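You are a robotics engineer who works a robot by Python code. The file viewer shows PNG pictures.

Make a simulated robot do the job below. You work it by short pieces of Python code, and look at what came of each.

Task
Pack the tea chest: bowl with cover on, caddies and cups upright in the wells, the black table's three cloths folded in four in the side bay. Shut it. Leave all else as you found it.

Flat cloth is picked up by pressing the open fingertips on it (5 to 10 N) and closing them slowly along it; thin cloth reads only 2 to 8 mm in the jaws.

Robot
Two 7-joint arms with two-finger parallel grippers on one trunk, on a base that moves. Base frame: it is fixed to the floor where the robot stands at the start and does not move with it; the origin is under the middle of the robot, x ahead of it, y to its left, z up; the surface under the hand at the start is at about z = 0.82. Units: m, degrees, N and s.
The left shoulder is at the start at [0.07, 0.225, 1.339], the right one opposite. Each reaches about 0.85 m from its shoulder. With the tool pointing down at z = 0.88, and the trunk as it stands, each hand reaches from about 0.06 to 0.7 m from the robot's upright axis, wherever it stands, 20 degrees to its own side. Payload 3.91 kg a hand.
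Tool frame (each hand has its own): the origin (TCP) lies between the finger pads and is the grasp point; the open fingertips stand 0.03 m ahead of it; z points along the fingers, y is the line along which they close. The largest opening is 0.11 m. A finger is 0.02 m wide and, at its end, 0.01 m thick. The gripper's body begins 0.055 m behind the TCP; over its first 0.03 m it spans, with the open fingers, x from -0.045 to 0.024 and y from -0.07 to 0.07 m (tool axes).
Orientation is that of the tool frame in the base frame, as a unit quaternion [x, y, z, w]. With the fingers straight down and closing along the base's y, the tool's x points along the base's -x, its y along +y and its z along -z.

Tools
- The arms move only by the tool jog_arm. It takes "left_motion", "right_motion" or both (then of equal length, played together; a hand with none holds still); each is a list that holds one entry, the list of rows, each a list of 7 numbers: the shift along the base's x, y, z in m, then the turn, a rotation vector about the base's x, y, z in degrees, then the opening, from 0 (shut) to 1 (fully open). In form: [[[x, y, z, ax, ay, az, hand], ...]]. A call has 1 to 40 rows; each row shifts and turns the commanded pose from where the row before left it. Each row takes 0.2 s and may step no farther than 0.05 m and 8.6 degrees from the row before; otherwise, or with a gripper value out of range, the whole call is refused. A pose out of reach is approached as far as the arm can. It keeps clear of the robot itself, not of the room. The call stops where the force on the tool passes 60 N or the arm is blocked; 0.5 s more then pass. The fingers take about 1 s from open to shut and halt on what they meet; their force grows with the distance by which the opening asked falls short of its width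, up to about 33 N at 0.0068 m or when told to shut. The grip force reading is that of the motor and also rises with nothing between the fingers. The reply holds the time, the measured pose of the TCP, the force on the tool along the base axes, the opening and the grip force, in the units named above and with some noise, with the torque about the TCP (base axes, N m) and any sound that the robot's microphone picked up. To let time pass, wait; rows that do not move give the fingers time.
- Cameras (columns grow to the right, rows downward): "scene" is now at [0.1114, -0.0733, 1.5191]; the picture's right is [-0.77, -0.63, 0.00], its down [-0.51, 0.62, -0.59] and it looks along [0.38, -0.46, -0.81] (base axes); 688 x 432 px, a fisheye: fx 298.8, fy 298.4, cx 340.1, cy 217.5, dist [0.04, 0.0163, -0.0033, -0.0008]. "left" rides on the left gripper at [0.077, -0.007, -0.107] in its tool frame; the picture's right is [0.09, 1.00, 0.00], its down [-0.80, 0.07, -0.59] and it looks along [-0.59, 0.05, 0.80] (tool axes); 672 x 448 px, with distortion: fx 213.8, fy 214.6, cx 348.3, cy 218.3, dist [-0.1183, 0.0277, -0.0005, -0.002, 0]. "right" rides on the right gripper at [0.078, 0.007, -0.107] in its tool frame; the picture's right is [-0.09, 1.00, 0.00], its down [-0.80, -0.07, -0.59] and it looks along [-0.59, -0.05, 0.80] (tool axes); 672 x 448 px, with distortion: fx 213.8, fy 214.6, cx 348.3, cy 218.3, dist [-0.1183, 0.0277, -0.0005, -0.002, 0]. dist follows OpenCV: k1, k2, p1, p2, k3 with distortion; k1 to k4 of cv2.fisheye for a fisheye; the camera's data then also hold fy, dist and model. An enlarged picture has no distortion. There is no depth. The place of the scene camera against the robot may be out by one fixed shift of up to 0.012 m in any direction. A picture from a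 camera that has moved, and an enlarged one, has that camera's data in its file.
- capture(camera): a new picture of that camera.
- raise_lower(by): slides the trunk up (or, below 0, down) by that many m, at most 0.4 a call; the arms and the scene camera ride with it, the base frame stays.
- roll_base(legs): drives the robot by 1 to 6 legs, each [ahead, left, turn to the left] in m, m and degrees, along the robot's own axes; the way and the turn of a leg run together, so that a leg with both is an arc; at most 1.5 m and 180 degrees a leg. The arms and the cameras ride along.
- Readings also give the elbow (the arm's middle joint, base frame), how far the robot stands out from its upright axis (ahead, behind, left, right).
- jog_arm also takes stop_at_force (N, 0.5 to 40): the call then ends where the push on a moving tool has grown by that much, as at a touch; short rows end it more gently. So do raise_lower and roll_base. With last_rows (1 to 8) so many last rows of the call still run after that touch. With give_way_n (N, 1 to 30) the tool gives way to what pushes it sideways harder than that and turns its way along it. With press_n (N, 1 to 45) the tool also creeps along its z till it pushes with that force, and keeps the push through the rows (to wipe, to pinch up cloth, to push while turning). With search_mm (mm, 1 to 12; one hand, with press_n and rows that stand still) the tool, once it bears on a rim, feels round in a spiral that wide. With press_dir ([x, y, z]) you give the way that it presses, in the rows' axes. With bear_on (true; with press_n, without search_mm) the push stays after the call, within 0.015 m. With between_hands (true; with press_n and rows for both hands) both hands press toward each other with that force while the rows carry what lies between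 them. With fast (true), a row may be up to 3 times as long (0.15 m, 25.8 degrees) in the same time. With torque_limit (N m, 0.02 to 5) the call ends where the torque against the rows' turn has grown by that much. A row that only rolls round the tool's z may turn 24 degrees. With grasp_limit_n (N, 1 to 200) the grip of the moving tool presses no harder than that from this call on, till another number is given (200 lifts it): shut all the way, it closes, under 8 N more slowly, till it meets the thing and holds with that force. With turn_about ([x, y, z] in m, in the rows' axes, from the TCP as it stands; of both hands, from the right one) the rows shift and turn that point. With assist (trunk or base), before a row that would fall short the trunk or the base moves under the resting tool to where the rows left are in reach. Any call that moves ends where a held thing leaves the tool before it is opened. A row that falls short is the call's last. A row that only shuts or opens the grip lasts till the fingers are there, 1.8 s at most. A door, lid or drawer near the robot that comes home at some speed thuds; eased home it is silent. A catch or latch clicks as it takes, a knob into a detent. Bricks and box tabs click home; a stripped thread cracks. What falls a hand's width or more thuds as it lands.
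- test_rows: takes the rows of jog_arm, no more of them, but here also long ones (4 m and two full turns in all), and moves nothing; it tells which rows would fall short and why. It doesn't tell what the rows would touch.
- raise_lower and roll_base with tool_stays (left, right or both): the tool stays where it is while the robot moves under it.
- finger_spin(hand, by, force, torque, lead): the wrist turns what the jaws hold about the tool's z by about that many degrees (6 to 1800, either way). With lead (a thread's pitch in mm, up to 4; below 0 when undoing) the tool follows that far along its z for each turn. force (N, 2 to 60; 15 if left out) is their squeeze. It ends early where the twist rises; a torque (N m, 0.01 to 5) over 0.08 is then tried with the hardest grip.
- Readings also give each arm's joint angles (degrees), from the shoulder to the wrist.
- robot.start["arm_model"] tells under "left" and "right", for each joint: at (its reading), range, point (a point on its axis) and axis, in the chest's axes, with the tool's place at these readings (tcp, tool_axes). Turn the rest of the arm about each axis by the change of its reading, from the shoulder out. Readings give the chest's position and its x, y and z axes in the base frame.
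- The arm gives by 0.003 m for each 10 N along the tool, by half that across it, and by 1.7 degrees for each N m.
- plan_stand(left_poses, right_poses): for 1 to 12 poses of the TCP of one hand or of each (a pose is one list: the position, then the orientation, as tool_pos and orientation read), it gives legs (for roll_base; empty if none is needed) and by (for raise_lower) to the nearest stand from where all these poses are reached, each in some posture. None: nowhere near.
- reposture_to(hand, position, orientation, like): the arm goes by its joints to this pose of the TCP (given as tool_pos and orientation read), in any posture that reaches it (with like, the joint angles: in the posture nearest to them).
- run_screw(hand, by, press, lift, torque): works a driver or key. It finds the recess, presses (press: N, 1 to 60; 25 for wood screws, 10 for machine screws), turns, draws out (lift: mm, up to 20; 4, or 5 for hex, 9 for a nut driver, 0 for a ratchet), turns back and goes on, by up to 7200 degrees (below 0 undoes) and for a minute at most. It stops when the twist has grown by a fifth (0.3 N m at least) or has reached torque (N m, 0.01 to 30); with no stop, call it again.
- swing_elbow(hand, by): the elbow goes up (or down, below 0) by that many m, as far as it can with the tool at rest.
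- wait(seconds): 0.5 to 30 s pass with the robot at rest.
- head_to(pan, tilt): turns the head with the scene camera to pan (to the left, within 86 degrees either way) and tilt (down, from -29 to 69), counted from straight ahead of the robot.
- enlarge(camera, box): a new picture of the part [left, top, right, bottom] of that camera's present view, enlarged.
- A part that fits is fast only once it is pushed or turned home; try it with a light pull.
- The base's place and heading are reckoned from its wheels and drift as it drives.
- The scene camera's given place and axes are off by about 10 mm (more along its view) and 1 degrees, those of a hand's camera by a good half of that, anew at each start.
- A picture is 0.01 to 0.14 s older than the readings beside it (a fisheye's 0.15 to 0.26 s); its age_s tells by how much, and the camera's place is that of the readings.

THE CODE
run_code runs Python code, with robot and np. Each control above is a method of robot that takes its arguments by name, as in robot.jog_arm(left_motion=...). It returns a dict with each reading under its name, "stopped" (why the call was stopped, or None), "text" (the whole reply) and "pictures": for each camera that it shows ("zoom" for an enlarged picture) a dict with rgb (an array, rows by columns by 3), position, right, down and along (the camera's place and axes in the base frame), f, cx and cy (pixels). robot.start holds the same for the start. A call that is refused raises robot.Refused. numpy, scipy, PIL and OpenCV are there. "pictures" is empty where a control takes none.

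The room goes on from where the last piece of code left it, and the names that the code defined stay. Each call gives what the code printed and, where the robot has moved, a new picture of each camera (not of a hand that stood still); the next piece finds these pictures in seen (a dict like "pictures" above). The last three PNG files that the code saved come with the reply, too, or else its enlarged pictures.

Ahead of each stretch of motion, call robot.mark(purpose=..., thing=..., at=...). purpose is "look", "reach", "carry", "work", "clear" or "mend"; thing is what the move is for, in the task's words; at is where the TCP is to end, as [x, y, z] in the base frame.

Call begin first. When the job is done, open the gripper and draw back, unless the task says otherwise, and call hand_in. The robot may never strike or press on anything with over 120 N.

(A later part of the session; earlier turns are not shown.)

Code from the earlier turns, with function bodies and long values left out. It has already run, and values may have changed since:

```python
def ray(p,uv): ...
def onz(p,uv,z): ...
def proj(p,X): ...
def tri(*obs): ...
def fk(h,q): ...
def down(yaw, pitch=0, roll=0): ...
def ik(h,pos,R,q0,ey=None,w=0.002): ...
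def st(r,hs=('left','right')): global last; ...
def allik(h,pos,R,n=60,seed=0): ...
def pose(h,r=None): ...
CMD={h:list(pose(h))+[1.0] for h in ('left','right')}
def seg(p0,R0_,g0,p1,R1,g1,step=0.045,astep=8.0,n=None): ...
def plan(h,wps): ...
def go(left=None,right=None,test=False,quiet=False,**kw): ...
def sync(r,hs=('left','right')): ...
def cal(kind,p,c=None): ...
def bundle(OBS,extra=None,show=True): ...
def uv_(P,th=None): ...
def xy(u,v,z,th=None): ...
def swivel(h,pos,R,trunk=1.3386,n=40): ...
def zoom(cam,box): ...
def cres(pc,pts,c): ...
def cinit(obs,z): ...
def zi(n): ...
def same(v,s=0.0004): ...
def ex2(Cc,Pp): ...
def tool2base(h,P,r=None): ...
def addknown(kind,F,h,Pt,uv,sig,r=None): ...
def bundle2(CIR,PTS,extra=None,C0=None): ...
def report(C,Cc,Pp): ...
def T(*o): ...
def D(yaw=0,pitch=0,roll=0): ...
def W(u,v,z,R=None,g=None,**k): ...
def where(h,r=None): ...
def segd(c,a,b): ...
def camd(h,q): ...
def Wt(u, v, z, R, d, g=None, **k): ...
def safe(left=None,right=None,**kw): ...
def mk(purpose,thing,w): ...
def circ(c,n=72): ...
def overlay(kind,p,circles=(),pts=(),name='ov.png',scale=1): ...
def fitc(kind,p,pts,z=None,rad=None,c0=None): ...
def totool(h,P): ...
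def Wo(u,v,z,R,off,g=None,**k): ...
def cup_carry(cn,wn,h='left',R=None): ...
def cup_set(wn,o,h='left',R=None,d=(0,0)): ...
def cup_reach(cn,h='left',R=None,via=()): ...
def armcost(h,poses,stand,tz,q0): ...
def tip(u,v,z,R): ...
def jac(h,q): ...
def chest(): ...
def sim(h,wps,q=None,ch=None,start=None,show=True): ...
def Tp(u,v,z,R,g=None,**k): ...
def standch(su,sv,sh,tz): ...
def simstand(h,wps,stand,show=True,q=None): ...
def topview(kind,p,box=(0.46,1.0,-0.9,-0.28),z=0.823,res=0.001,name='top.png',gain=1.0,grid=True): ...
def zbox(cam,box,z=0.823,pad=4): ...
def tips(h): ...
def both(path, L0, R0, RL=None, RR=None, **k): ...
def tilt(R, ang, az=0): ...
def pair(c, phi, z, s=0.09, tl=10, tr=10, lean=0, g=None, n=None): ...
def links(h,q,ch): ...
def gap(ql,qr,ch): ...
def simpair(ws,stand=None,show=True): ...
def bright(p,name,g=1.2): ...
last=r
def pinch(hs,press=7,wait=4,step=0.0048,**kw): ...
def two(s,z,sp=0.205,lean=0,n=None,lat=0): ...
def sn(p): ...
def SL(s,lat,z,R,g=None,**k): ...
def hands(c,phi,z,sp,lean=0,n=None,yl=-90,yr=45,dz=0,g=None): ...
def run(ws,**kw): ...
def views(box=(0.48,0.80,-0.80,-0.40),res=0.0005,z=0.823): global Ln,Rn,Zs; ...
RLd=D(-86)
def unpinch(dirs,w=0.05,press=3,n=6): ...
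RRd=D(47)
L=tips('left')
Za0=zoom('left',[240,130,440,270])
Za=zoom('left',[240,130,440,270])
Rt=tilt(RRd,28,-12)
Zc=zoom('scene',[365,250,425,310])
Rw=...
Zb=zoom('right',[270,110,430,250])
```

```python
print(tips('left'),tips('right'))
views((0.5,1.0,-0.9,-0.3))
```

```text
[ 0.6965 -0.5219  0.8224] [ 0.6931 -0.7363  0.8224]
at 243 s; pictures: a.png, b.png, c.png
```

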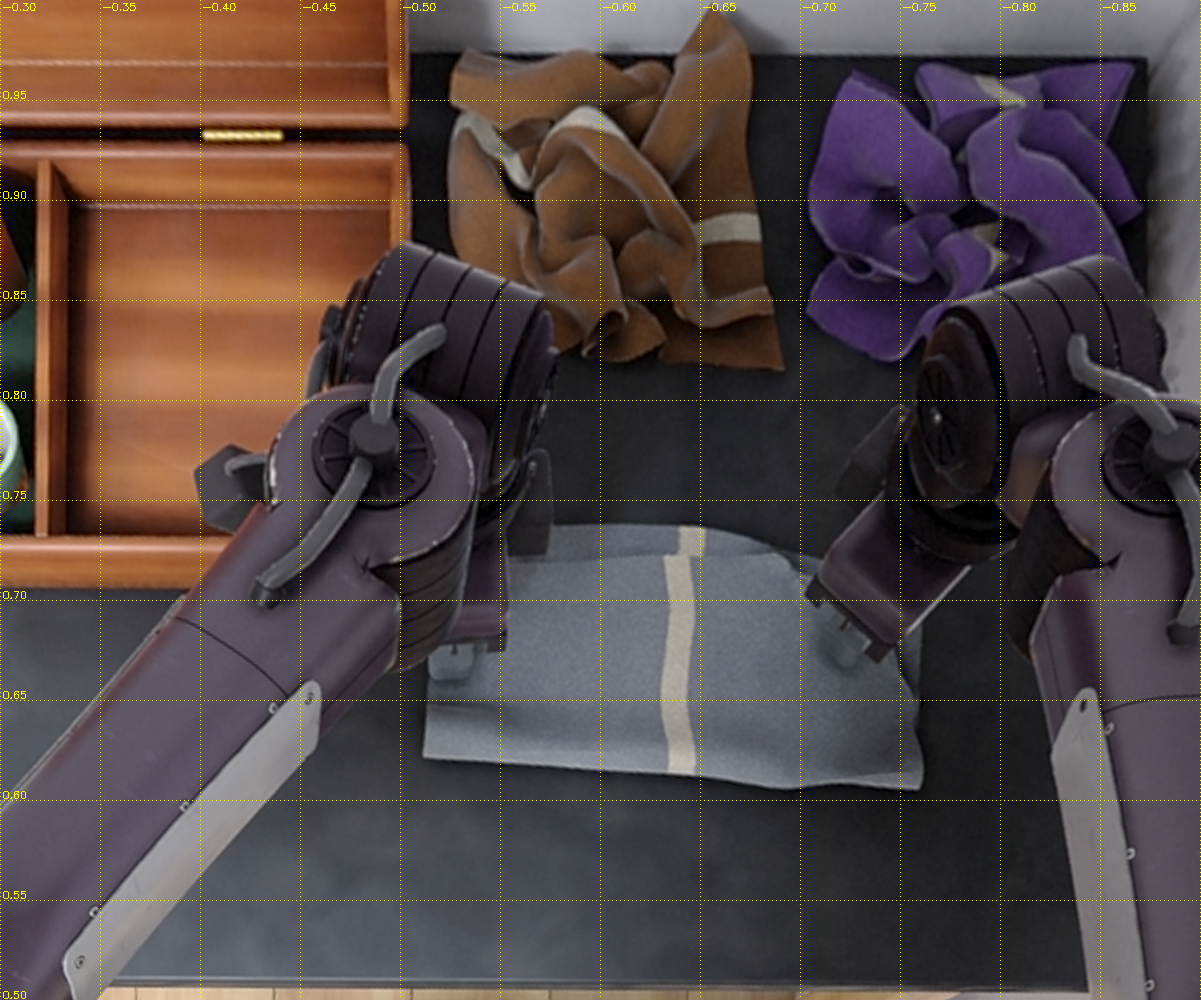

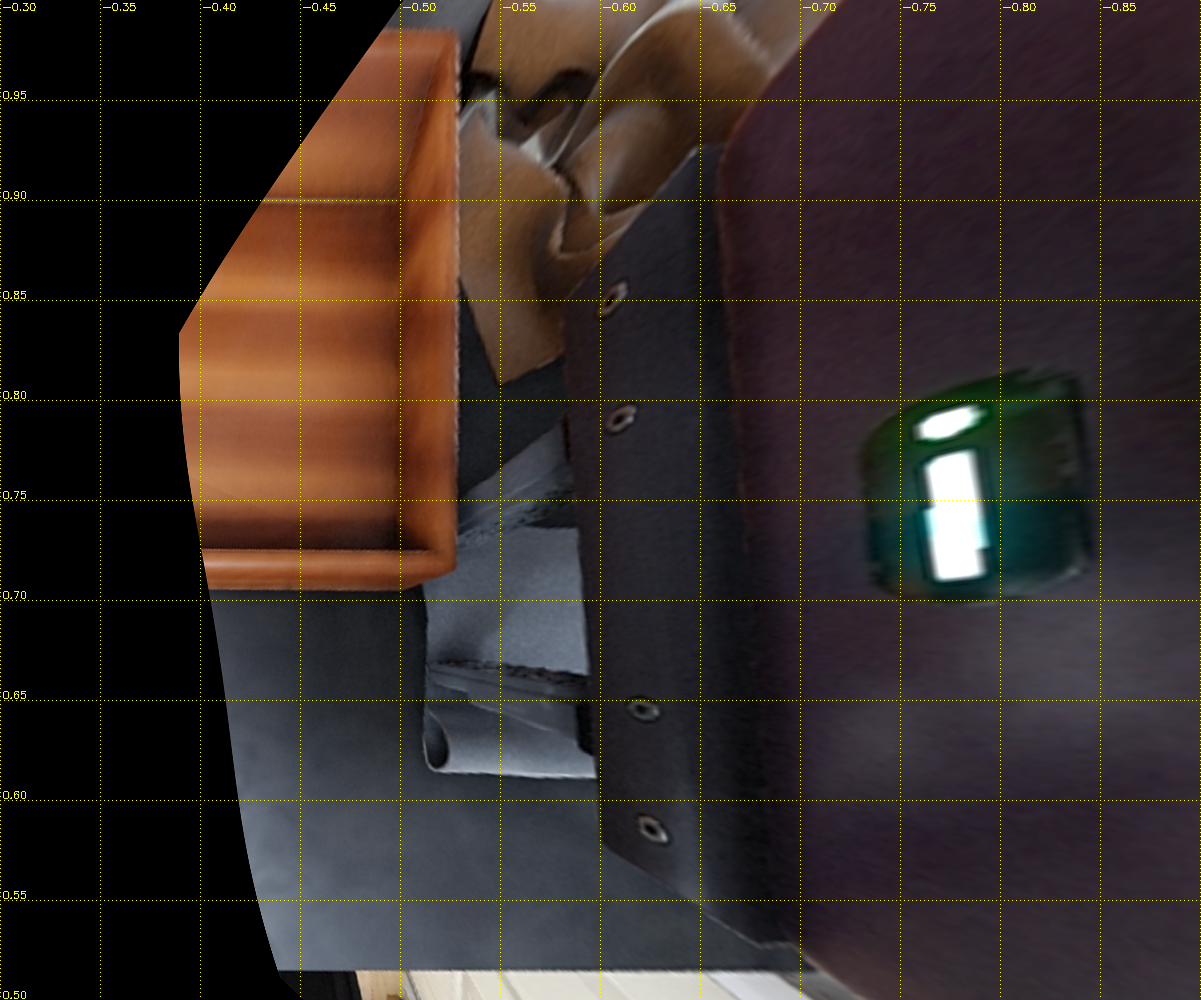

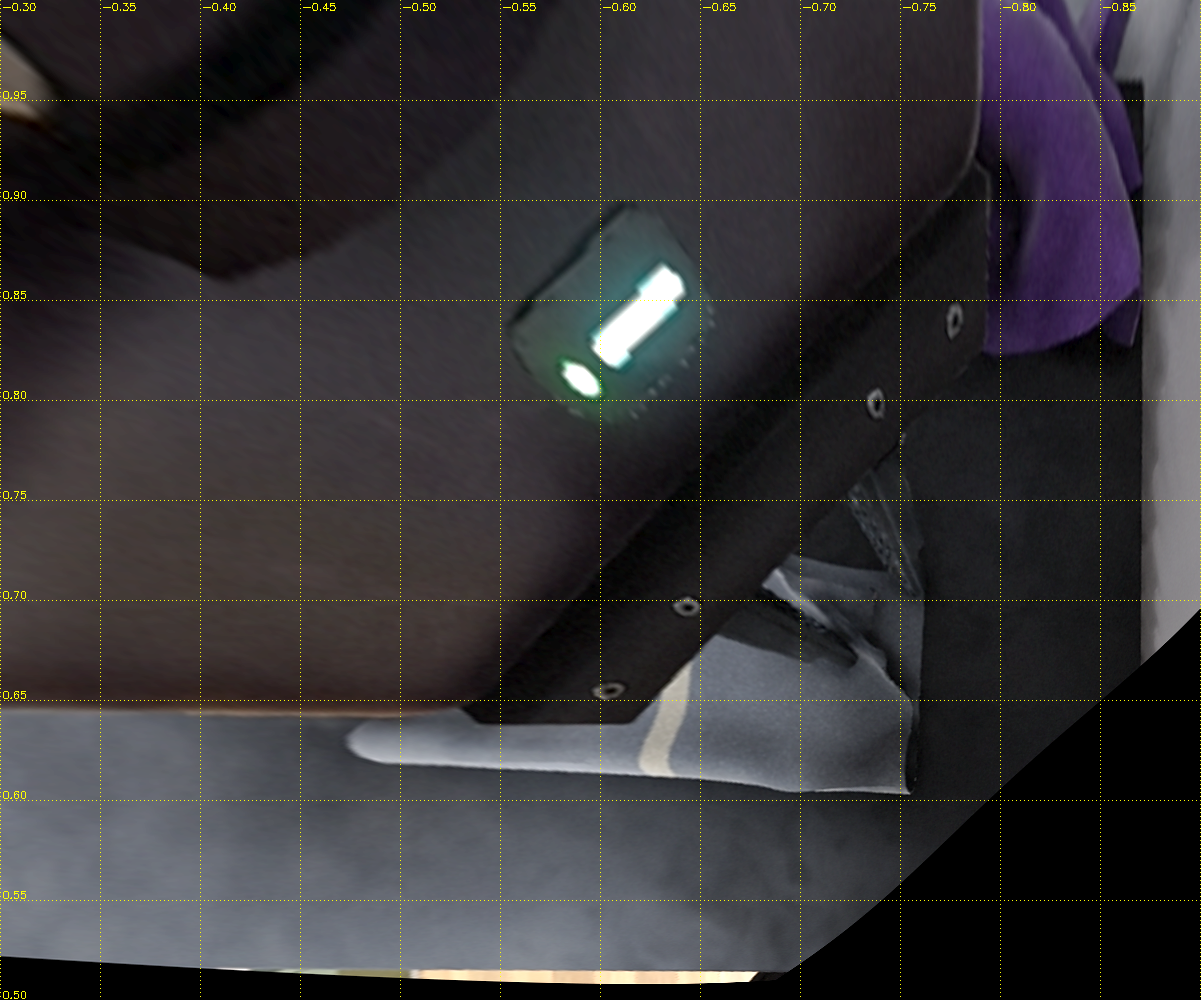

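```python
def S1(c=(0.668,-0.635),phi=88,uend=0.84,tl=3,tr=18,s=0.085,lean=0):
    return [pair(c,phi,0.87,s,tl,tr),pair(c,phi,0.823,s,tl,tr),pair(c,phi,0.94,s,tl,tr),
     pair((0.64,-0.55),40,0.95,s,8,12),pair((0.66,-0.45),5,0.95,s,10,10),pair((0.72,-0.412),0,0.94,s,10,10),pair((0.79,-0.412),0,0.91,s,10,10,lean),pair((uend,-0.412),0,0.84,s,10,10,lean)]
for stand in [(0.248,-0.495,-13.4,1.4426),(0.248,-0.495,-13.4,1.36),(0.27,-0.46,0,1.40),(0.27,-0.46,-5,1.38),(0.28,-0.48,-5,1.40)]:
    print(stand);simpair(S1(),stand)
```

```text
(0.248, -0.495, -13.4, 1.4426)
 l [26, -10, -27, 50, -27, -79, -110] wall 0.182 cam 0.111 err 0.000 | r [-11, 4, -31, 94, 16, -64, 0] wall 0.067 cam 0.098 err 0.000 | gap 0.026
 l [30, -12, -31, 35, -22, -68, -112] wall 0.182 cam 0.114 err 0.000 | r [-10, 2, -29, 85, 13, -57, 1] wall 0.098 cam 0.106 err 0.000 | gap 0.026
 l [22, -13, -21, 65, -32, -92, -108] wall 0.182 cam 0.114 err 0.000 | r [-10, 9, -35, 107, 20, -76, 0] wall 0.074 cam 0.094 err 0.000 | gap 0.026
 l [-2, -10, -8, 96, -20, -99, -89] wall 0.190 cam 0.112 err 0.000 | r [-10, -3, -25, 104, -9, -87, -31] wall 0.077 cam 0.088 err 0.000 | gap 0.024
 l [-12, -13, 8, 109, -11, -96, -82] wall 0.336 cam 0.110 err 0.000 | r [5, -14, -29, 83, -21, -90, -47] wall 0.134 cam 0.088 err 0.000 | gap 0.024
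 l [-2, -12, 17, 100, -10, -95, -84] wall 0.468 cam 0.111 err 0.000 | r [20, -21, -28, 60, -20, -84, -51] wall 0.169 cam 0.095 err 0.000 | gap 0.024
 l [11, -7, 18, 80, -8, -89, -85] wall 0.481 cam 0.112 err 0.000 | r [48, -22, -35, 21, -42, -56, -25] wall 0.167 cam 0.103 err 0.016 | gap 0.036
 l [24, -1, 18, 51, -7, -74, -86] wall 0.492 cam 0.113 err 0.000 | r [43, -22, -28, 19, -23, -53, -48] wall 0.166 cam 0.111 err 0.066 | gap 0.074
(0.248, -0.495, -13.4, 1.36)
 l [21, -13, -21, 68, -28, -95, -113] wall 0.182 cam 0.111 err 0.000 | r [-9, 11, -35, 109, 14, -78, 8] wall 0.061 cam 0.091 err 0.000 | gap 0.026
 l [23, -11, -24, 59, -26, -86, -112] wall 0.182 cam 0.114 err 0.000 | r [-10, 9, -34, 101, 12, -71, 8] wall 0.063 cam 0.094 err 0.000 | gap 0.026
 l [20, -17, -17, 77, -29, -107, -114] wall 0.182 cam 0.114 err 0.000 | r [-5, 13, -37, 118, 15, -90, 9] wall 0.047 cam 0.078 err 0.000 | gap 0.026
 l [0, -13, -9, 107, -15, -112, -93] wall 0.190 cam 0.109 err 0.000 | r [-9, -5, -27, 115, -5, -100, -33] wall 0.054 cam 0.071 err 0.000 | gap 0.024
 l [-10, -13, 5, 120, -6, -109, -83] wall 0.336 cam 0.106 err 0.000 | r [4, -18, -29, 94, -16, -103, -52] wall 0.144 cam 0.075 err 0.000 | gap 0.024
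 l [0, -11, 13, 111, -4, -108, -87] wall 0.468 cam 0.107 err 0.000 | r [18, -22, -35, 75, 15, -97, -78] wall 0.189 cam 0.088 err 0.005 | gap 0.027
 l [11, -8, 16, 93, -3, -102, -88] wall 0.479 cam 0.109 err 0.000 | r [52, -22, -30, 27, -59, -66, -10] wall 0.164 cam 0.084 err 0.029 | gap 0.028
 l [20, -4, 17, 70, -3, -89, -88] wall 0.485 cam 0.111 err 0.000 | r [49, -22, -28, 20, -36, -59, -35] wall 0.164 cam 0.102 err 0.039 | gap 0.055
(0.27, -0.46, 0, 1.4)
 l [29, -22, -36, 45, -36, -81, -97] wall 0.200 cam 0.111 err 0.026 | r [-29, 6, -12, 115, 10, -67, 2] wall 0.114 cam 0.096 err 0.000 | gap 0.012
 l [29, -22, -36, 41, -33, -78, -101] wall 0.200 cam 0.114 err 0.041 | r [-28, 4, -11, 106, 8, -60, 2] wall 0.117 cam 0.104 err 0.000 | gap 0.018
 l [60, -22, -74, 35, -80, -35, -39] wall 0.196 cam 0.112 err 0.040 | r [-29, 11, -15, 126, 14, -78, 2] wall 0.092 cam 0.091 err 0.000 | gap 0.020
 l [61, 7, -83, 77, -83, -22, 26] wall 0.204 cam 0.113 err 0.000 | r [-25, -8, -6, 124, -12, -91, -36] wall 0.100 cam 0.085 err 0.000 | gap 0.024
 l [53, 31, -75, 98, -80, -26, 53] wall 0.336 cam 0.114 err 0.000 | r [-9, -12, -13, 108, -22, -100, -52] wall 0.185 cam 0.085 err 0.000 | gap 0.024
 l [55, 33, -73, 88, -77, -22, 46] wall 0.468 cam 0.114 err 0.000 | r [5, -14, -14, 90, -22, -97, -53] wall 0.211 cam 0.090 err 0.000 | gap 0.024
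 l [58, 23, -75, 65, -72, -18, 33] wall 0.499 cam 0.114 err 0.000 | r [19, -14, -10, 69, -20, -89, -56] wall 0.218 cam 0.094 err 0.000 | gap 0.024
 l [60, 5, -81, 25, -62, -8, 14] wall 0.499 cam 0.114 err 0.000 | r [36, -13, -10, 36, -15, -70, -60] wall 0.212 cam 0.103 err 0.000 | gap 0.024
(0.27, -0.46, -5, 1.38)
 l [28, -21, -33, 49, -25, -86, -110] wall 0.182 cam 0.111 err 0.000 | r [-24, 9, -18, 115, 11, -72, 3] wall 0.104 cam 0.094 err 0.000 | gap 0.026
 l [32, -22, -36, 36, -22, -76, -110] wall 0.182 cam 0.114 err 0.000 | r [-24, 7, -17, 107, 9, -64, 3] wall 0.107 cam 0.100 err 0.000 | gap 0.026
 l [24, -22, -37, 64, 4, -99, -135] wall 0.182 cam 0.114 err 0.001 | r [-23, 13, -20, 126, 13, -83, 4] wall 0.085 cam 0.086 err 0.000 | gap 0.011
 l [7, -7, -36, 96, 23, -108, -111] wall 0.191 cam 0.114 err 0.000 | r [-21, -6, -12, 124, -9, -96, -37] wall 0.094 cam 0.080 err 0.000 | gap 0.024
 l [-3, 2, -26, 112, 36, -106, -99] wall 0.336 cam 0.112 err 0.000 | r [-6, -13, -19, 106, -19, -103, -54] wall 0.182 cam 0.082 err 0.000 | gap 0.024
 l [3, -1, -16, 103, 36, -105, -104] wall 0.457 cam 0.113 err 0.000 | r [8, -16, -18, 88, -19, -99, -56] wall 0.213 cam 0.089 err 0.000 | gap 0.024
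 l [14, -8, -8, 84, 33, -98, -108] wall 0.474 cam 0.113 err 0.000 | r [22, -17, -14, 67, -17, -90, -58] wall 0.220 cam 0.094 err 0.000 | gap 0.024
 l [25, -13, 5, 59, 27, -82, -111] wall 0.473 cam 0.114 err 0.000 | r [40, -18, -12, 31, -13, -70, -62] wall 0.214 cam 0.103 err 0.000 | gap 0.024
(0.28, -0.48, -5, 1.4)
 l [25, -18, -34, 53, -26, -85, -109] wall 0.182 cam 0.111 err 0.000 | r [-24, 11, -24, 112, 16, -68, 4] wall 0.075 cam 0.096 err 0.000 | gap 0.026
 l [28, -19, -37, 41, -22, -75, -111] wall 0.182 cam 0.114 err 0.000 | r [-23, 9, -22, 104, 13, -61, 4] wall 0.079 cam 0.103 err 0.000 | gap 0.026
 l [22, -20, -29, 66, -29, -98, -109] wall 0.182 cam 0.114 err 0.000 | r [-22, 17, -28, 124, 20, -80, 5] wall 0.047 cam 0.090 err 0.000 | gap 0.026
 l [-1, -12, -21, 99, -16, -105, -88] wall 0.190 cam 0.110 err 0.000 | r [-22, -2, -17, 122, -6, -92, -34] wall 0.054 cam 0.083 err 0.000 | gap 0.024
 l [-13, -10, -7, 114, -7, -102, -78] wall 0.336 cam 0.107 err 0.000 | r [-6, -10, -23, 104, -17, -99, -51] wall 0.143 cam 0.084 err 0.000 | gap 0.024
 l [-3, -11, 1, 105, -5, -101, -82] wall 0.468 cam 0.107 err 0.000 | r [7, -15, -22, 86, -17, -96, -54] wall 0.184 cam 0.090 err 0.000 | gap 0.024
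 l [9, -10, 4, 87, -5, -95, -83] wall 0.499 cam 0.109 err 0.000 | r [21, -17, -17, 64, -16, -87, -57] wall 0.200 cam 0.096 err 0.000 | gap 0.024
 l [21, -7, 7, 61, -5, -81, -84] wall 0.499 cam 0.112 err 0.000 | r [42, -20, -13, 23, -11, -65, -62] wall 0.200 cam 0.105 err 0.000 | gap 0.024
at 243 s; pictures: none, as the robot has not moved
```

```python
p=robot.capture(camera='scene')['pictures']['scene'];bright(p,'a.png',1.3)
def S1b(uend=0.84,s=0.085,lean=0):
    return [pair((0.66,-0.43),5,0.95,s,10,10),pair((0.72,-0.412),0,0.94,s,10,10),pair((0.79,-0.412),0,0.91,s,10,10,lean),pair((uend,-0.412),0,0.84,s,10,10,lean)]
for stand in [(0.27,-0.42,0,1.4426),(0.28,-0.42,0,1.4426),(0.28,-0.44,3,1.4426),(0.25,-0.40,5,1.4426)]:
    print(stand);simpair(S1b(),stand)
```

```text
(0.27, -0.42, 0, 1.4426)
 l [-6, -8, -19, 100, 3, -94, -79] wall 0.481 cam 0.110 err 0.000 | r [-8, -12, -6, 102, -40, -94, -41] wall 0.180 cam 0.087 err 0.000 | gap 0.024
 l [2, -10, -13, 90, 3, -92, -80] wall 0.485 cam 0.110 err 0.000 | r [5, -12, -6, 86, -39, -92, -45] wall 0.245 cam 0.088 err 0.000 | gap 0.024
 l [17, -13, -7, 68, 2, -85, -82] wall 0.499 cam 0.111 err 0.000 | r [20, -9, -7, 64, -34, -82, -47] wall 0.230 cam 0.093 err 0.000 | gap 0.024
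 l [36, -13, 0, 29, 0, -65, -82] wall 0.499 cam 0.113 err 0.000 | r [42, -9, -11, 21, -21, -59, -58] wall 0.223 cam 0.103 err 0.000 | gap 0.024
(0.28, -0.42, 0, 1.4426)
 l [-8, -7, -20, 101, 3, -94, -79] wall 0.481 cam 0.110 err 0.000 | r [-10, -11, -6, 103, -40, -94, -41] wall 0.180 cam 0.087 err 0.000 | gap 0.024
 l [1, -10, -14, 92, 4, -92, -80] wall 0.485 cam 0.110 err 0.000 | r [3, -12, -6, 88, -39, -92, -45] wall 0.245 cam 0.087 err 0.000 | gap 0.024
 l [14, -12, -8, 71, 3, -85, -82] wall 0.499 cam 0.111 err 0.000 | r [18, -9, -7, 66, -34, -83, -47] wall 0.230 cam 0.092 err 0.000 | gap 0.024
 l [32, -13, -1, 35, 1, -67, -83] wall 0.499 cam 0.113 err 0.000 | r [37, -8, -12, 28, -23, -62, -55] wall 0.222 cam 0.102 err 0.000 | gap 0.024
(0.28, -0.44, 3, 1.4426)
 l [-7, -8, -20, 101, 1, -95, -81] wall 0.481 cam 0.110 err 0.000 | r [-11, -10, -7, 104, -38, -93, -39] wall 0.168 cam 0.086 err 0.000 | gap 0.024
 l [2, -10, -14, 90, 2, -93, -81] wall 0.485 cam 0.111 err 0.000 | r [2, -11, -6, 89, -37, -91, -43] wall 0.224 cam 0.087 err 0.000 | gap 0.024
 l [16, -13, -8, 69, 1, -85, -83] wall 0.499 cam 0.111 err 0.000 | r [17, -8, -6, 68, -33, -83, -45] wall 0.218 cam 0.092 err 0.000 | gap 0.024
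 l [35, -13, -2, 30, 0, -65, -84] wall 0.499 cam 0.113 err 0.000 | r [35, -7, -11, 32, -23, -63, -52] wall 0.211 cam 0.102 err 0.000 | gap 0.024
(0.25, -0.4, 5, 1.4426)
 l [1, -11, -25, 90, 3, -93, -78] wall 0.481 cam 0.110 err 0.000 | r [-8, -14, 5, 103, -42, -95, -45] wall 0.212 cam 0.089 err 0.000 | gap 0.024
 l [10, -14, -18, 79, 3, -90, -78] wall 0.485 cam 0.110 err 0.000 | r [6, -12, 4, 87, -41, -93, -47] wall 0.272 cam 0.089 err 0.000 | gap 0.024
 l [26, -17, -11, 53, 2, -80, -80] wall 0.499 cam 0.111 err 0.000 | r [20, -6, 1, 65, -36, -83, -49] wall 0.250 cam 0.094 err 0.000 | gap 0.024
 l [47, -14, -15, 12, -20, -54, -58] wall 0.499 cam 0.113 err 0.024 | r [39, -3, -5, 26, -23, -61, -58] wall 0.240 cam 0.103 err 0.000 | gap 0.037
at 243 s; pictures: a.png
```

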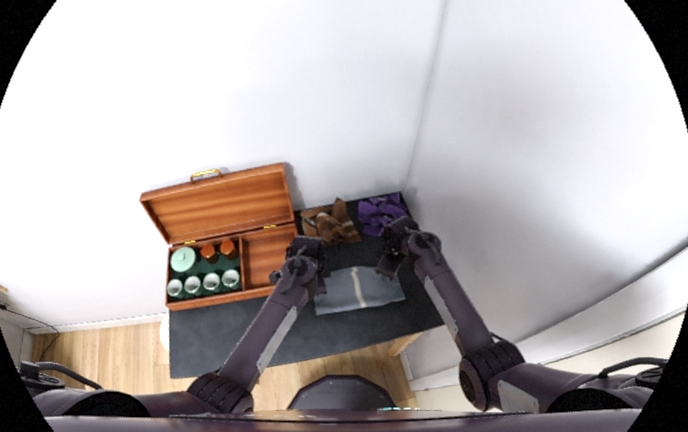

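```python
pc=cal('scene',p)
for z in (0.05,0.2,0.3): print(z,uv_(onz(pc,[[342,375],[290,405],[393,403]],z)).round(3).tolist())
print('leg',uv_(onz(pc,[[393,355]],0.0)).round(3), uv_(onz(pc,[[420,336]],0.78)).round(3))
for stand in [(0.30,-0.43,0,1.4426),(0.31,-0.44,0,1.4426),(0.30,-0.45,-3,1.4426)]:
    print(stand);simpair(S1b(),stand)
zoom('scene',[250,300,450,425])
```

```text
0.05 [[0.503, -0.555, 0.05], [0.408, -0.273, 0.05], [0.302, -0.762, 0.05]]
0.2 [[0.493, -0.553, 0.2], [0.407, -0.297, 0.2], [0.311, -0.74, 0.2]]
0.3 [[0.486, -0.551, 0.3], [0.406, -0.314, 0.3], [0.317, -0.725, 0.3]]
leg [[ 0.541 -0.84   0.   ]] [[ 0.501 -0.778  0.78 ]]
(0.3, -0.43, 0, 1.4426)
 l [-12, -6, -20, 105, 3, -94, -79] wall 0.481 cam 0.110 err 0.000 | r [-13, -10, -10, 106, -39, -93, -39] wall 0.170 cam 0.086 err 0.000 | gap 0.024
 l [-4, -9, -14, 96, 4, -93, -80] wall 0.485 cam 0.110 err 0.000 | r [0, -11, -9, 91, -38, -92, -43] wall 0.229 cam 0.087 err 0.000 | gap 0.024
 l [10, -12, -8, 77, 3, -87, -83] wall 0.499 cam 0.111 err 0.000 | r [14, -9, -9, 71, -34, -84, -45] wall 0.222 cam 0.091 err 0.000 | gap 0.024
 l [25, -12, -2, 45, 1, -70, -84] wall 0.499 cam 0.113 err 0.000 | r [31, -8, -14, 38, -25, -65, -51] wall 0.213 cam 0.101 err 0.000 | gap 0.024
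(0.31, -0.44, 0, 1.4426)
 l [-14, -5, -19, 108, 3, -94, -80] wall 0.473 cam 0.110 err 0.000 | r [-15, -8, -12, 107, -38, -92, -38] wall 0.160 cam 0.086 err 0.000 | gap 0.024
 l [-6, -8, -13, 99, 3, -93, -81] wall 0.485 cam 0.111 err 0.000 | r [-1, -11, -11, 92, -37, -92, -42] wall 0.214 cam 0.086 err 0.000 | gap 0.024
 l [8, -11, -8, 80, 2, -87, -83] wall 0.499 cam 0.111 err 0.000 | r [13, -9, -10, 72, -34, -84, -44] wall 0.214 cam 0.091 err 0.000 | gap 0.024
 l [22, -12, -2, 50, 1, -72, -85] wall 0.499 cam 0.113 err 0.000 | r [29, -8, -15, 41, -25, -66, -50] wall 0.206 cam 0.100 err 0.000 | gap 0.024
(0.3, -0.45, -3, 1.4426)
 l [-15, -6, -14, 109, 2, -94, -82] wall 0.443 cam 0.110 err 0.000 | r [-10, -9, -16, 102, -37, -92, -37] wall 0.143 cam 0.085 err 0.000 | gap 0.024
 l [-6, -9, -8, 100, 3, -93, -83] wall 0.485 cam 0.111 err 0.000 | r [3, -12, -15, 87, -36, -91, -41] wall 0.205 cam 0.086 err 0.000 | gap 0.024
 l [7, -10, -3, 81, 2, -88, -85] wall 0.499 cam 0.112 err 0.000 | r [18, -11, -15, 66, -32, -82, -44] wall 0.205 cam 0.091 err 0.000 | gap 0.024
 l [22, -10, 2, 52, 1, -73, -86] wall 0.499 cam 0.113 err 0.000 | r [37, -13, -17, 27, -22, -61, -52] wall 0.200 cam 0.102 err 0.000 | gap 0.024
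at 243 s; pictures: 449_zoom.png
```

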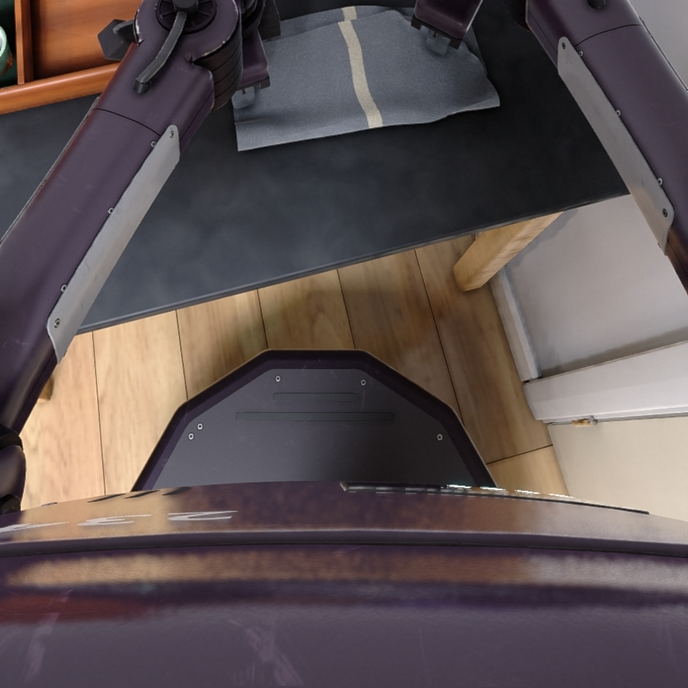

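```python
wl=[Tp(0.6956,-0.522,0.85,D(-86),n=2),Tp(0.70,-0.54,0.90,tilt(D(-115),3,180),n=4)]
wr=[Tp(0.693,-0.736,0.85,D(47),n=2),Tp(0.665,-0.725,0.90,tilt(D(25),6,0),n=4)]
mk('reach','grey cloth',pair((0.668,-0.635),88,0.87,0.085,3,18)[0])
r=safe(left=wl,right=wr)
views((0.55,0.8,-0.8,-0.45))
```

```text
t=244.9 stopped=None
 left pos [ 0.4271 -0.7753  0.9287] F [-1.8  0.4 -1.1] w 0.0520 gf 0.0 elbow [ 0.244 -0.471  1.149] q [  7.  -4. -20.  80.  -1. -90. -80.]
 right pos [ 0.316  -0.9287  0.9303] F [ 1.4 -1.2  0.7] w 0.0398 gf 0.2 elbow [-0.038 -0.788  1.143] q [  0.   2. -14.  90. -11. -84. -14.] | ["left joints allow a turn about the tool's z of: [240.0, -90.0]", "right joints allow a turn about the tool's z of: [130.0, -300.0]"]
at 245 s; pictures: scene, right, left, a.png, b.png, c.png
```

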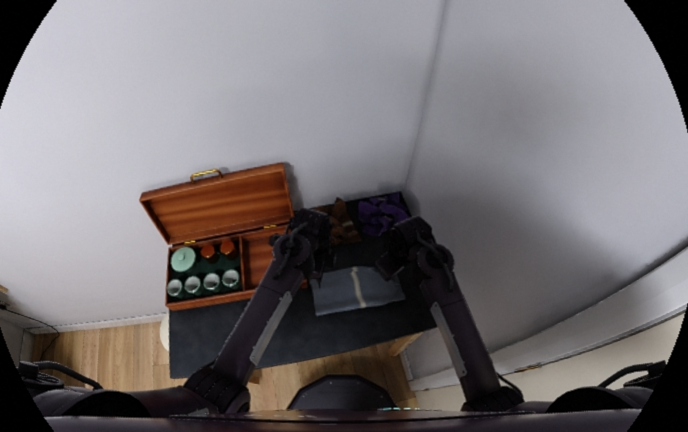

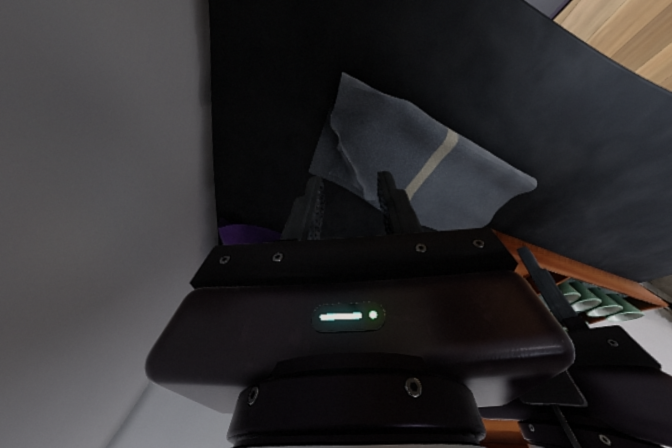

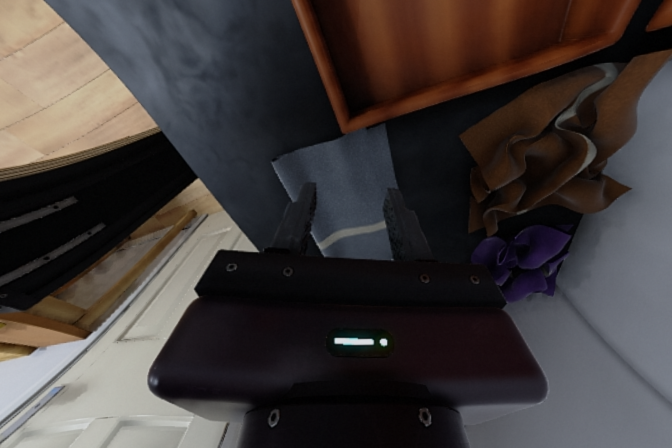

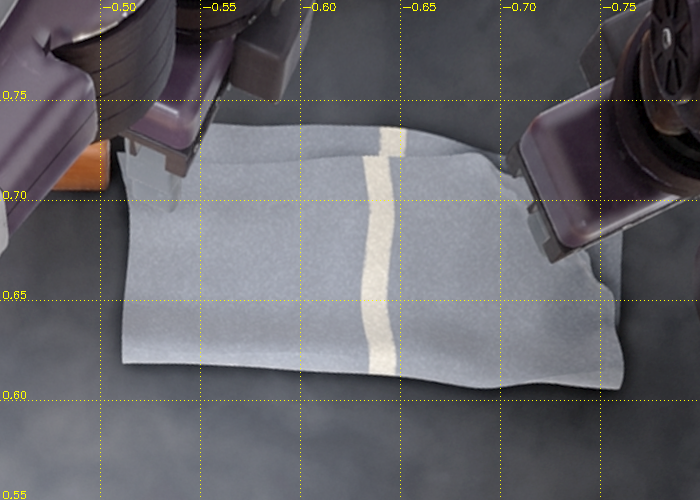

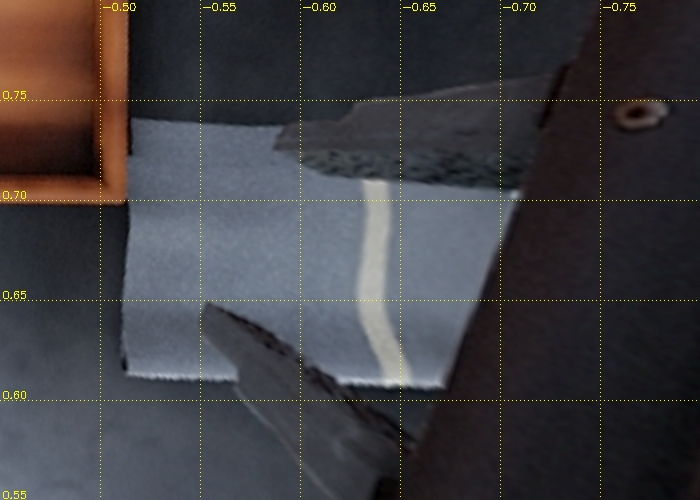

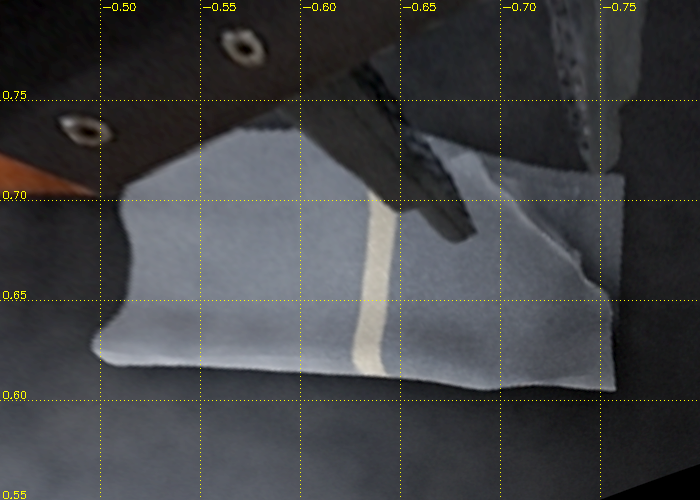

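```python
z=zoom('right',[295,95,415,215]);bright(z,'a.png',2.2)
```

```text
at 245 s; pictures: a.png
```

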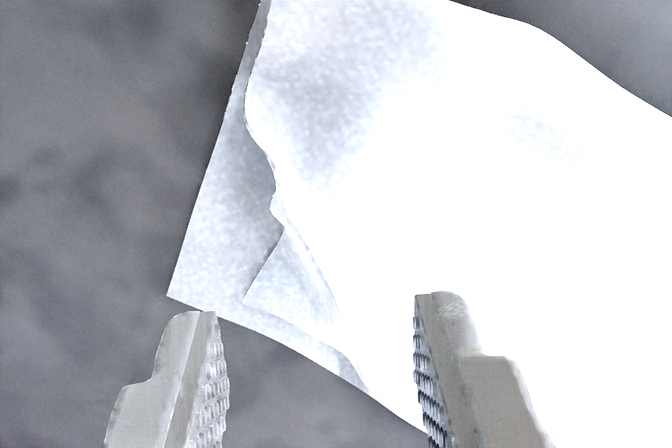

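```python
bright(z,'a.png',1.0)
topview('right',z,(0.62,0.75,-0.78,-0.65),0.824,0.0002,'b.png',1.0)
```

```text
at 245 s; pictures: a.png, b.png
```

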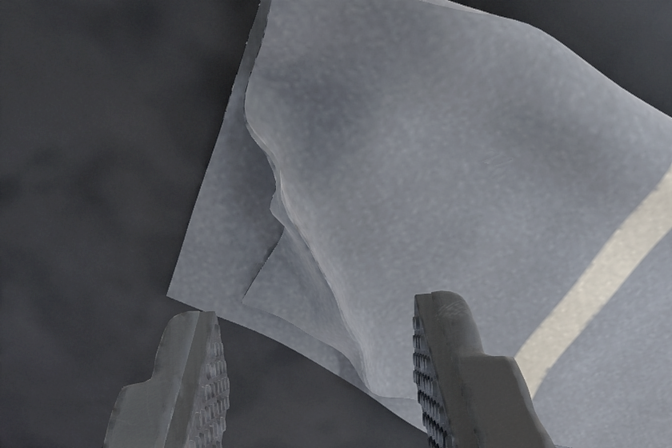

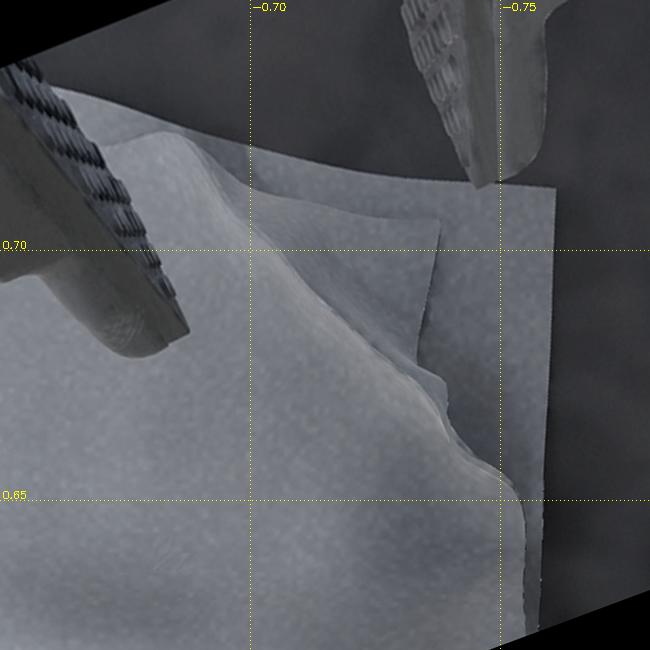

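```python
c=(0.672,-0.6365);s=0.078;G=0.07/0.11
hov=pair(c,90,0.87,s,3,18,g=G);dn=pair(c,90,0.828,s,3,18,g=G,n=3)
mid=(Tp(0.715,-0.59,0.90,tilt(D(-150),3,180),G),Tp(0.64,-0.68,0.895,tilt(D(10),14,0),G))
for w in mid: w['n']=5
for w in hov: w['n']=5
simpair([mid,hov,dn,pair(c,90,0.94,s,3,18)])
go([mid[0],hov[0],dn[0]],[mid[1],hov[1],dn[1]],test=True)
```

```text
l [16, -8, -22, 68, -15, -88, -98] wall 0.230 cam 0.112 err 0.000 | r [-8, 6, -24, 97, 2, -74, -1] wall 0.082 cam 0.087 err 0.000 | gap 0.044
 l [26, -11, -27, 50, -25, -79, -113] wall 0.179 cam 0.114 err 0.000 | r [-9, 6, -33, 93, 13, -65, 8] wall 0.081 cam 0.098 err 0.000 | gap 0.019
 l [30, -12, -30, 37, -21, -69, -115] wall 0.178 cam 0.114 err 0.000 | r [-8, 4, -32, 85, 11, -58, 8] wall 0.086 cam 0.106 err 0.000 | gap 0.019
 l [22, -13, -22, 65, -30, -92, -112] wall 0.178 cam 0.114 err 0.000 | r [-8, 10, -36, 105, 17, -76, 7] wall 0.065 cam 0.094 err 0.000 | gap 0.019
13 rows: every row is in reach
at 245 s; pictures: scene
```

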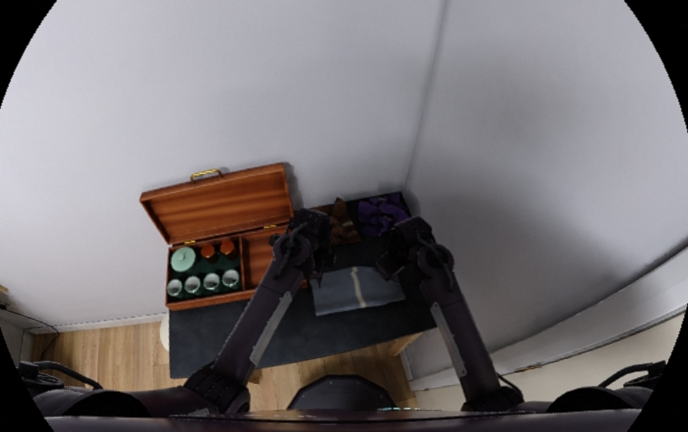

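```python
mk('reach','grey cloth',dn[0])
r=run([mid,hov,dn])
print(tips('left'),tips('right'))
views((0.55,0.8,-0.8,-0.45))
```

```text
t=248.2 stopped=None
 left pos [ 0.3987 -0.8691  0.8561] F [-2.3  0.5  1.1] w 0.0695 gf 0.1 elbow [ 0.311 -0.565  1.201] q [  31.  -10.  -33.   37.  -29.  -67. -107.]
 right pos [ 0.3174 -0.8321  0.8564] F [ 1.5 -1.2  2.5] w 0.0698 gf 0.2 elbow [-0.08  -0.771  1.144] q [ -7.   5. -34.  85.  12. -59.   9.] | ["left joints allow a turn about the tool's z of: [100.0, 0.0]", "right joints allow a turn about the tool's z of: [40.0, -170.0]"]
[ 0.7118 -0.6369  0.8261] [ 0.6331 -0.6355  0.8278]
at 248 s; pictures: scene, right, left, a.png, b.png, c.png
```

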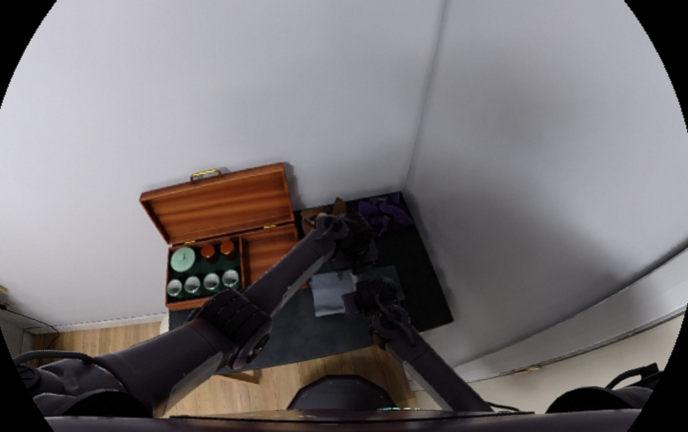

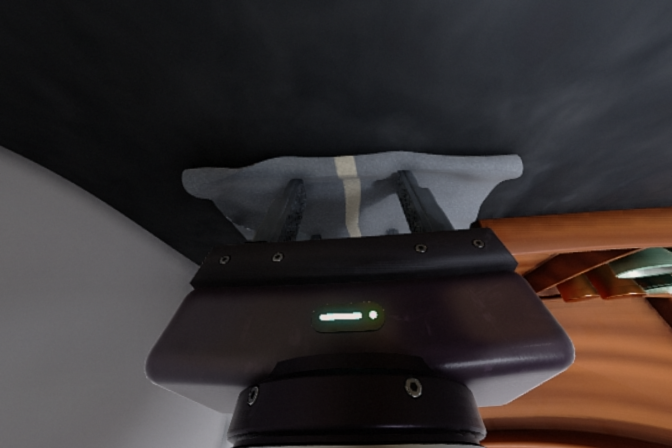

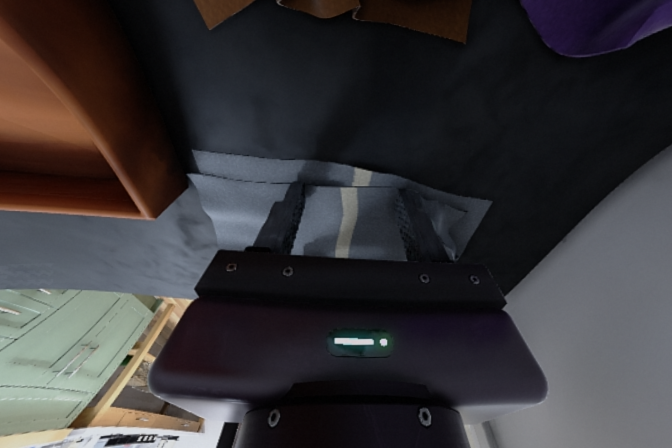

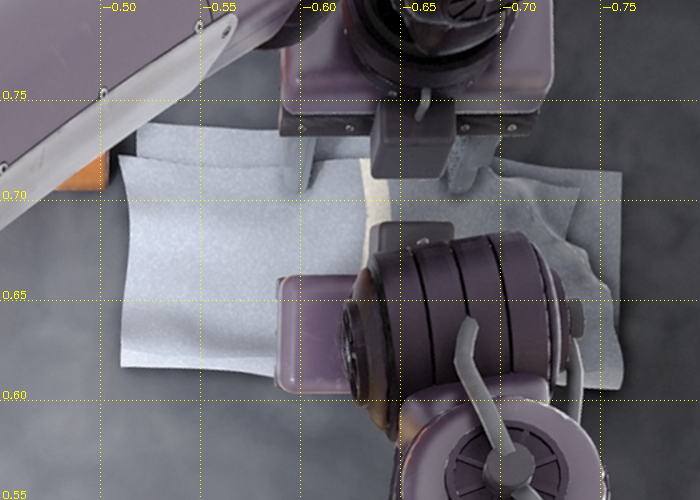

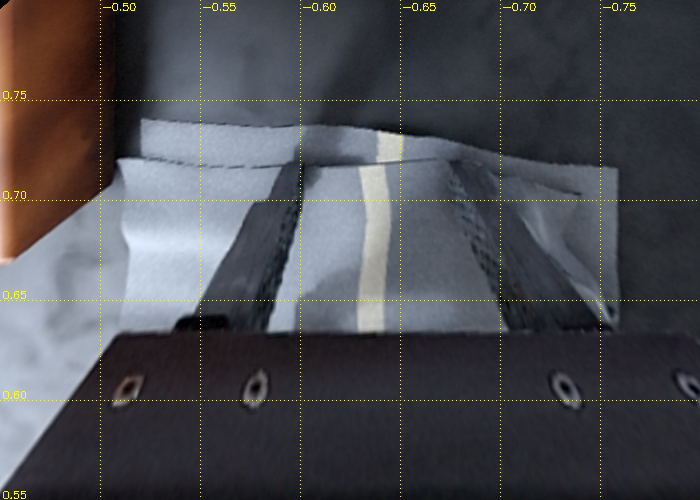

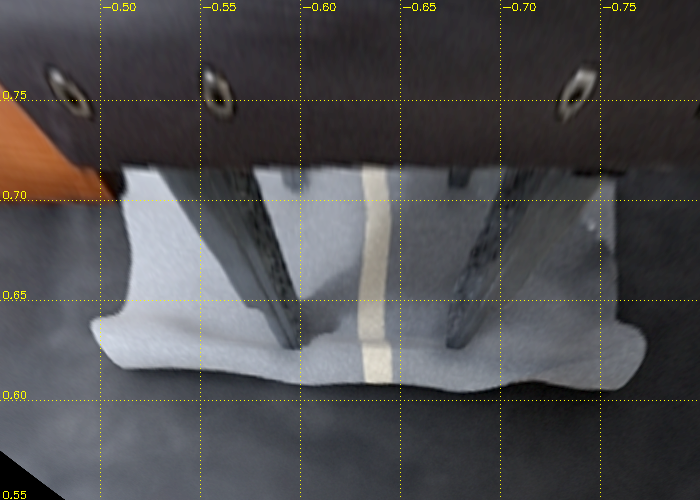

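```python
mk('work','grey cloth',CMD['left'][0])
r=pinch(('left','right'),press=7,wait=5,press_dir=[0,0,-1])
zl=zoom('left',[250,110,450,270]);zr=zoom('right',[250,110,450,270])
```

```text
t=258.0 stopped=None
 left pos [ 0.398  -0.8692  0.8527] F [-2.8  0.9  5.4] w 0.0107 gf 31.5 elbow [ 0.312 -0.569  1.204] q [  32.  -11.  -33.   34.  -28.  -66. -107.]
 right pos [ 0.3184 -0.8328  0.8534] F [ 0.2 -0.4  6.7] w 0.0045 gf 10.6 elbow [-0.077 -0.77   1.143] q [ -7.   4. -33.  84.  12. -58.   9.] | ["left joints allow a turn about the tool's z of: [90.0, 0.0]", "right joints allow a turn about the tool's z of: [40.0, -170.0]"]
left tips [ 0.7112 -0.6373  0.8227]
right tips [ 0.6344 -0.6357  0.8249]
at 258 s; pictures: scene, right, left, 468_zoom.png, 469_zoom.png
```

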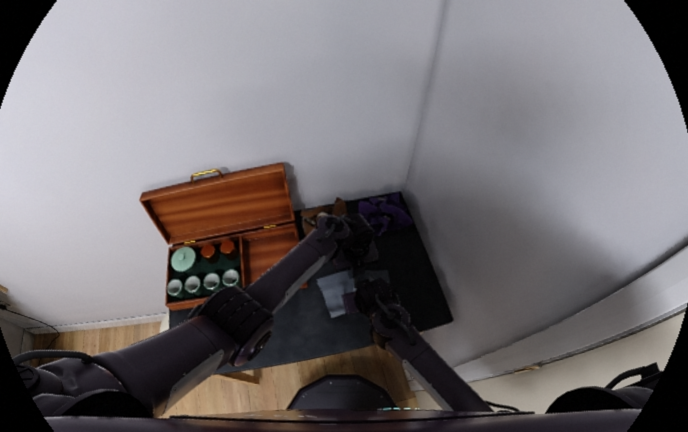

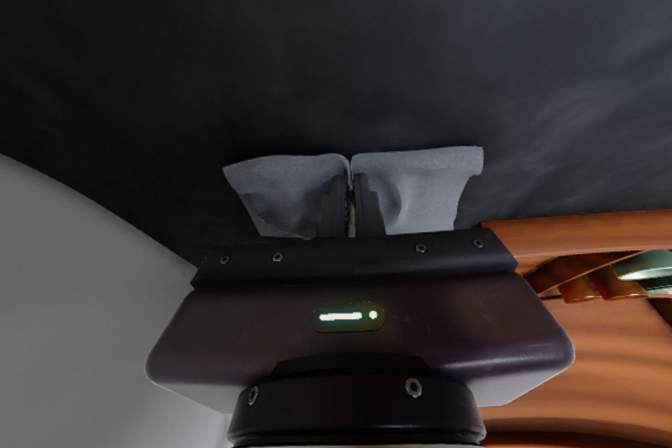

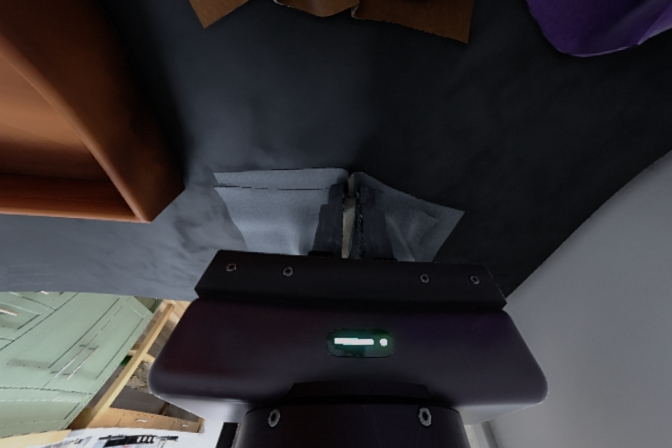

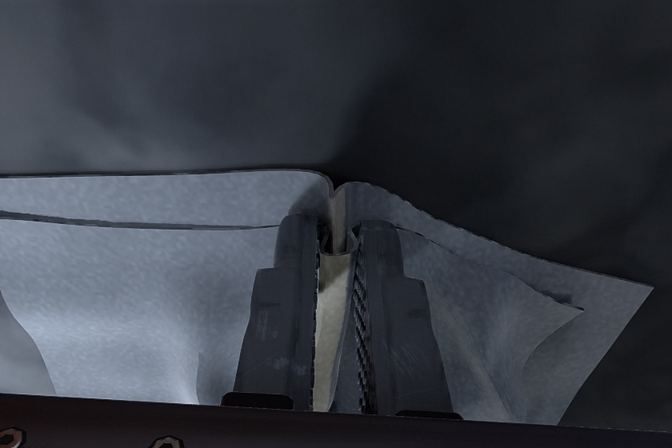

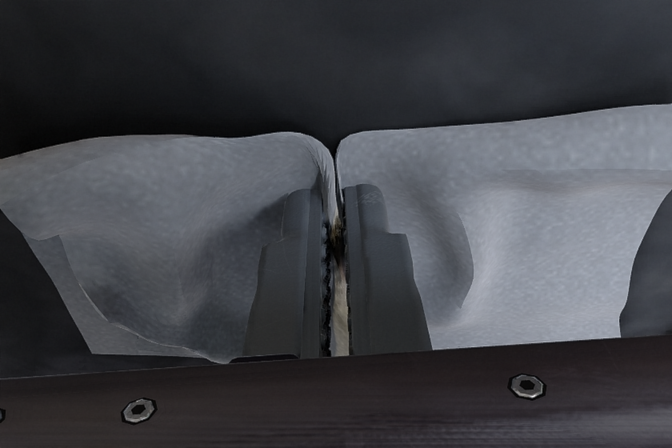

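```python
c=(0.6728,-0.6365);s=0.077
up1=pair(c,90,0.85,s,3,18,n=5)
mk('carry','grey cloth',pair((0.84,-0.412),0,0.84,s,10,10)[0])
r=run([(dict(n=2),dict(n=2)),up1])
zl=zoom('left',[230,90,470,270]);zr=zoom('right',[230,90,470,270])
```

```text
t=260.0 stopped=None
 left pos [ 0.3991 -0.8675  0.8781] F [-1.2 -0.1 -1.5] w 0.0105 gf 30.1 elbow [ 0.309 -0.555  1.193] q [  29.   -9.  -31.   44.  -33.  -72. -104.]
 right pos [ 0.3162 -0.833   0.8752] F [0.2 0.8 0.7] w 0.0043 gf 10.2 elbow [-0.086 -0.772  1.144] q [ -8.   6. -34.  89.  13. -62.   8.] | ["left joints allow a turn about the tool's z of: [170.0, 0.0]", "right joints allow a turn about the tool's z of: [40.0, -170.0]"]
at 260 s; pictures: scene, right, left, 473_zoom.png, 474_zoom.png
```

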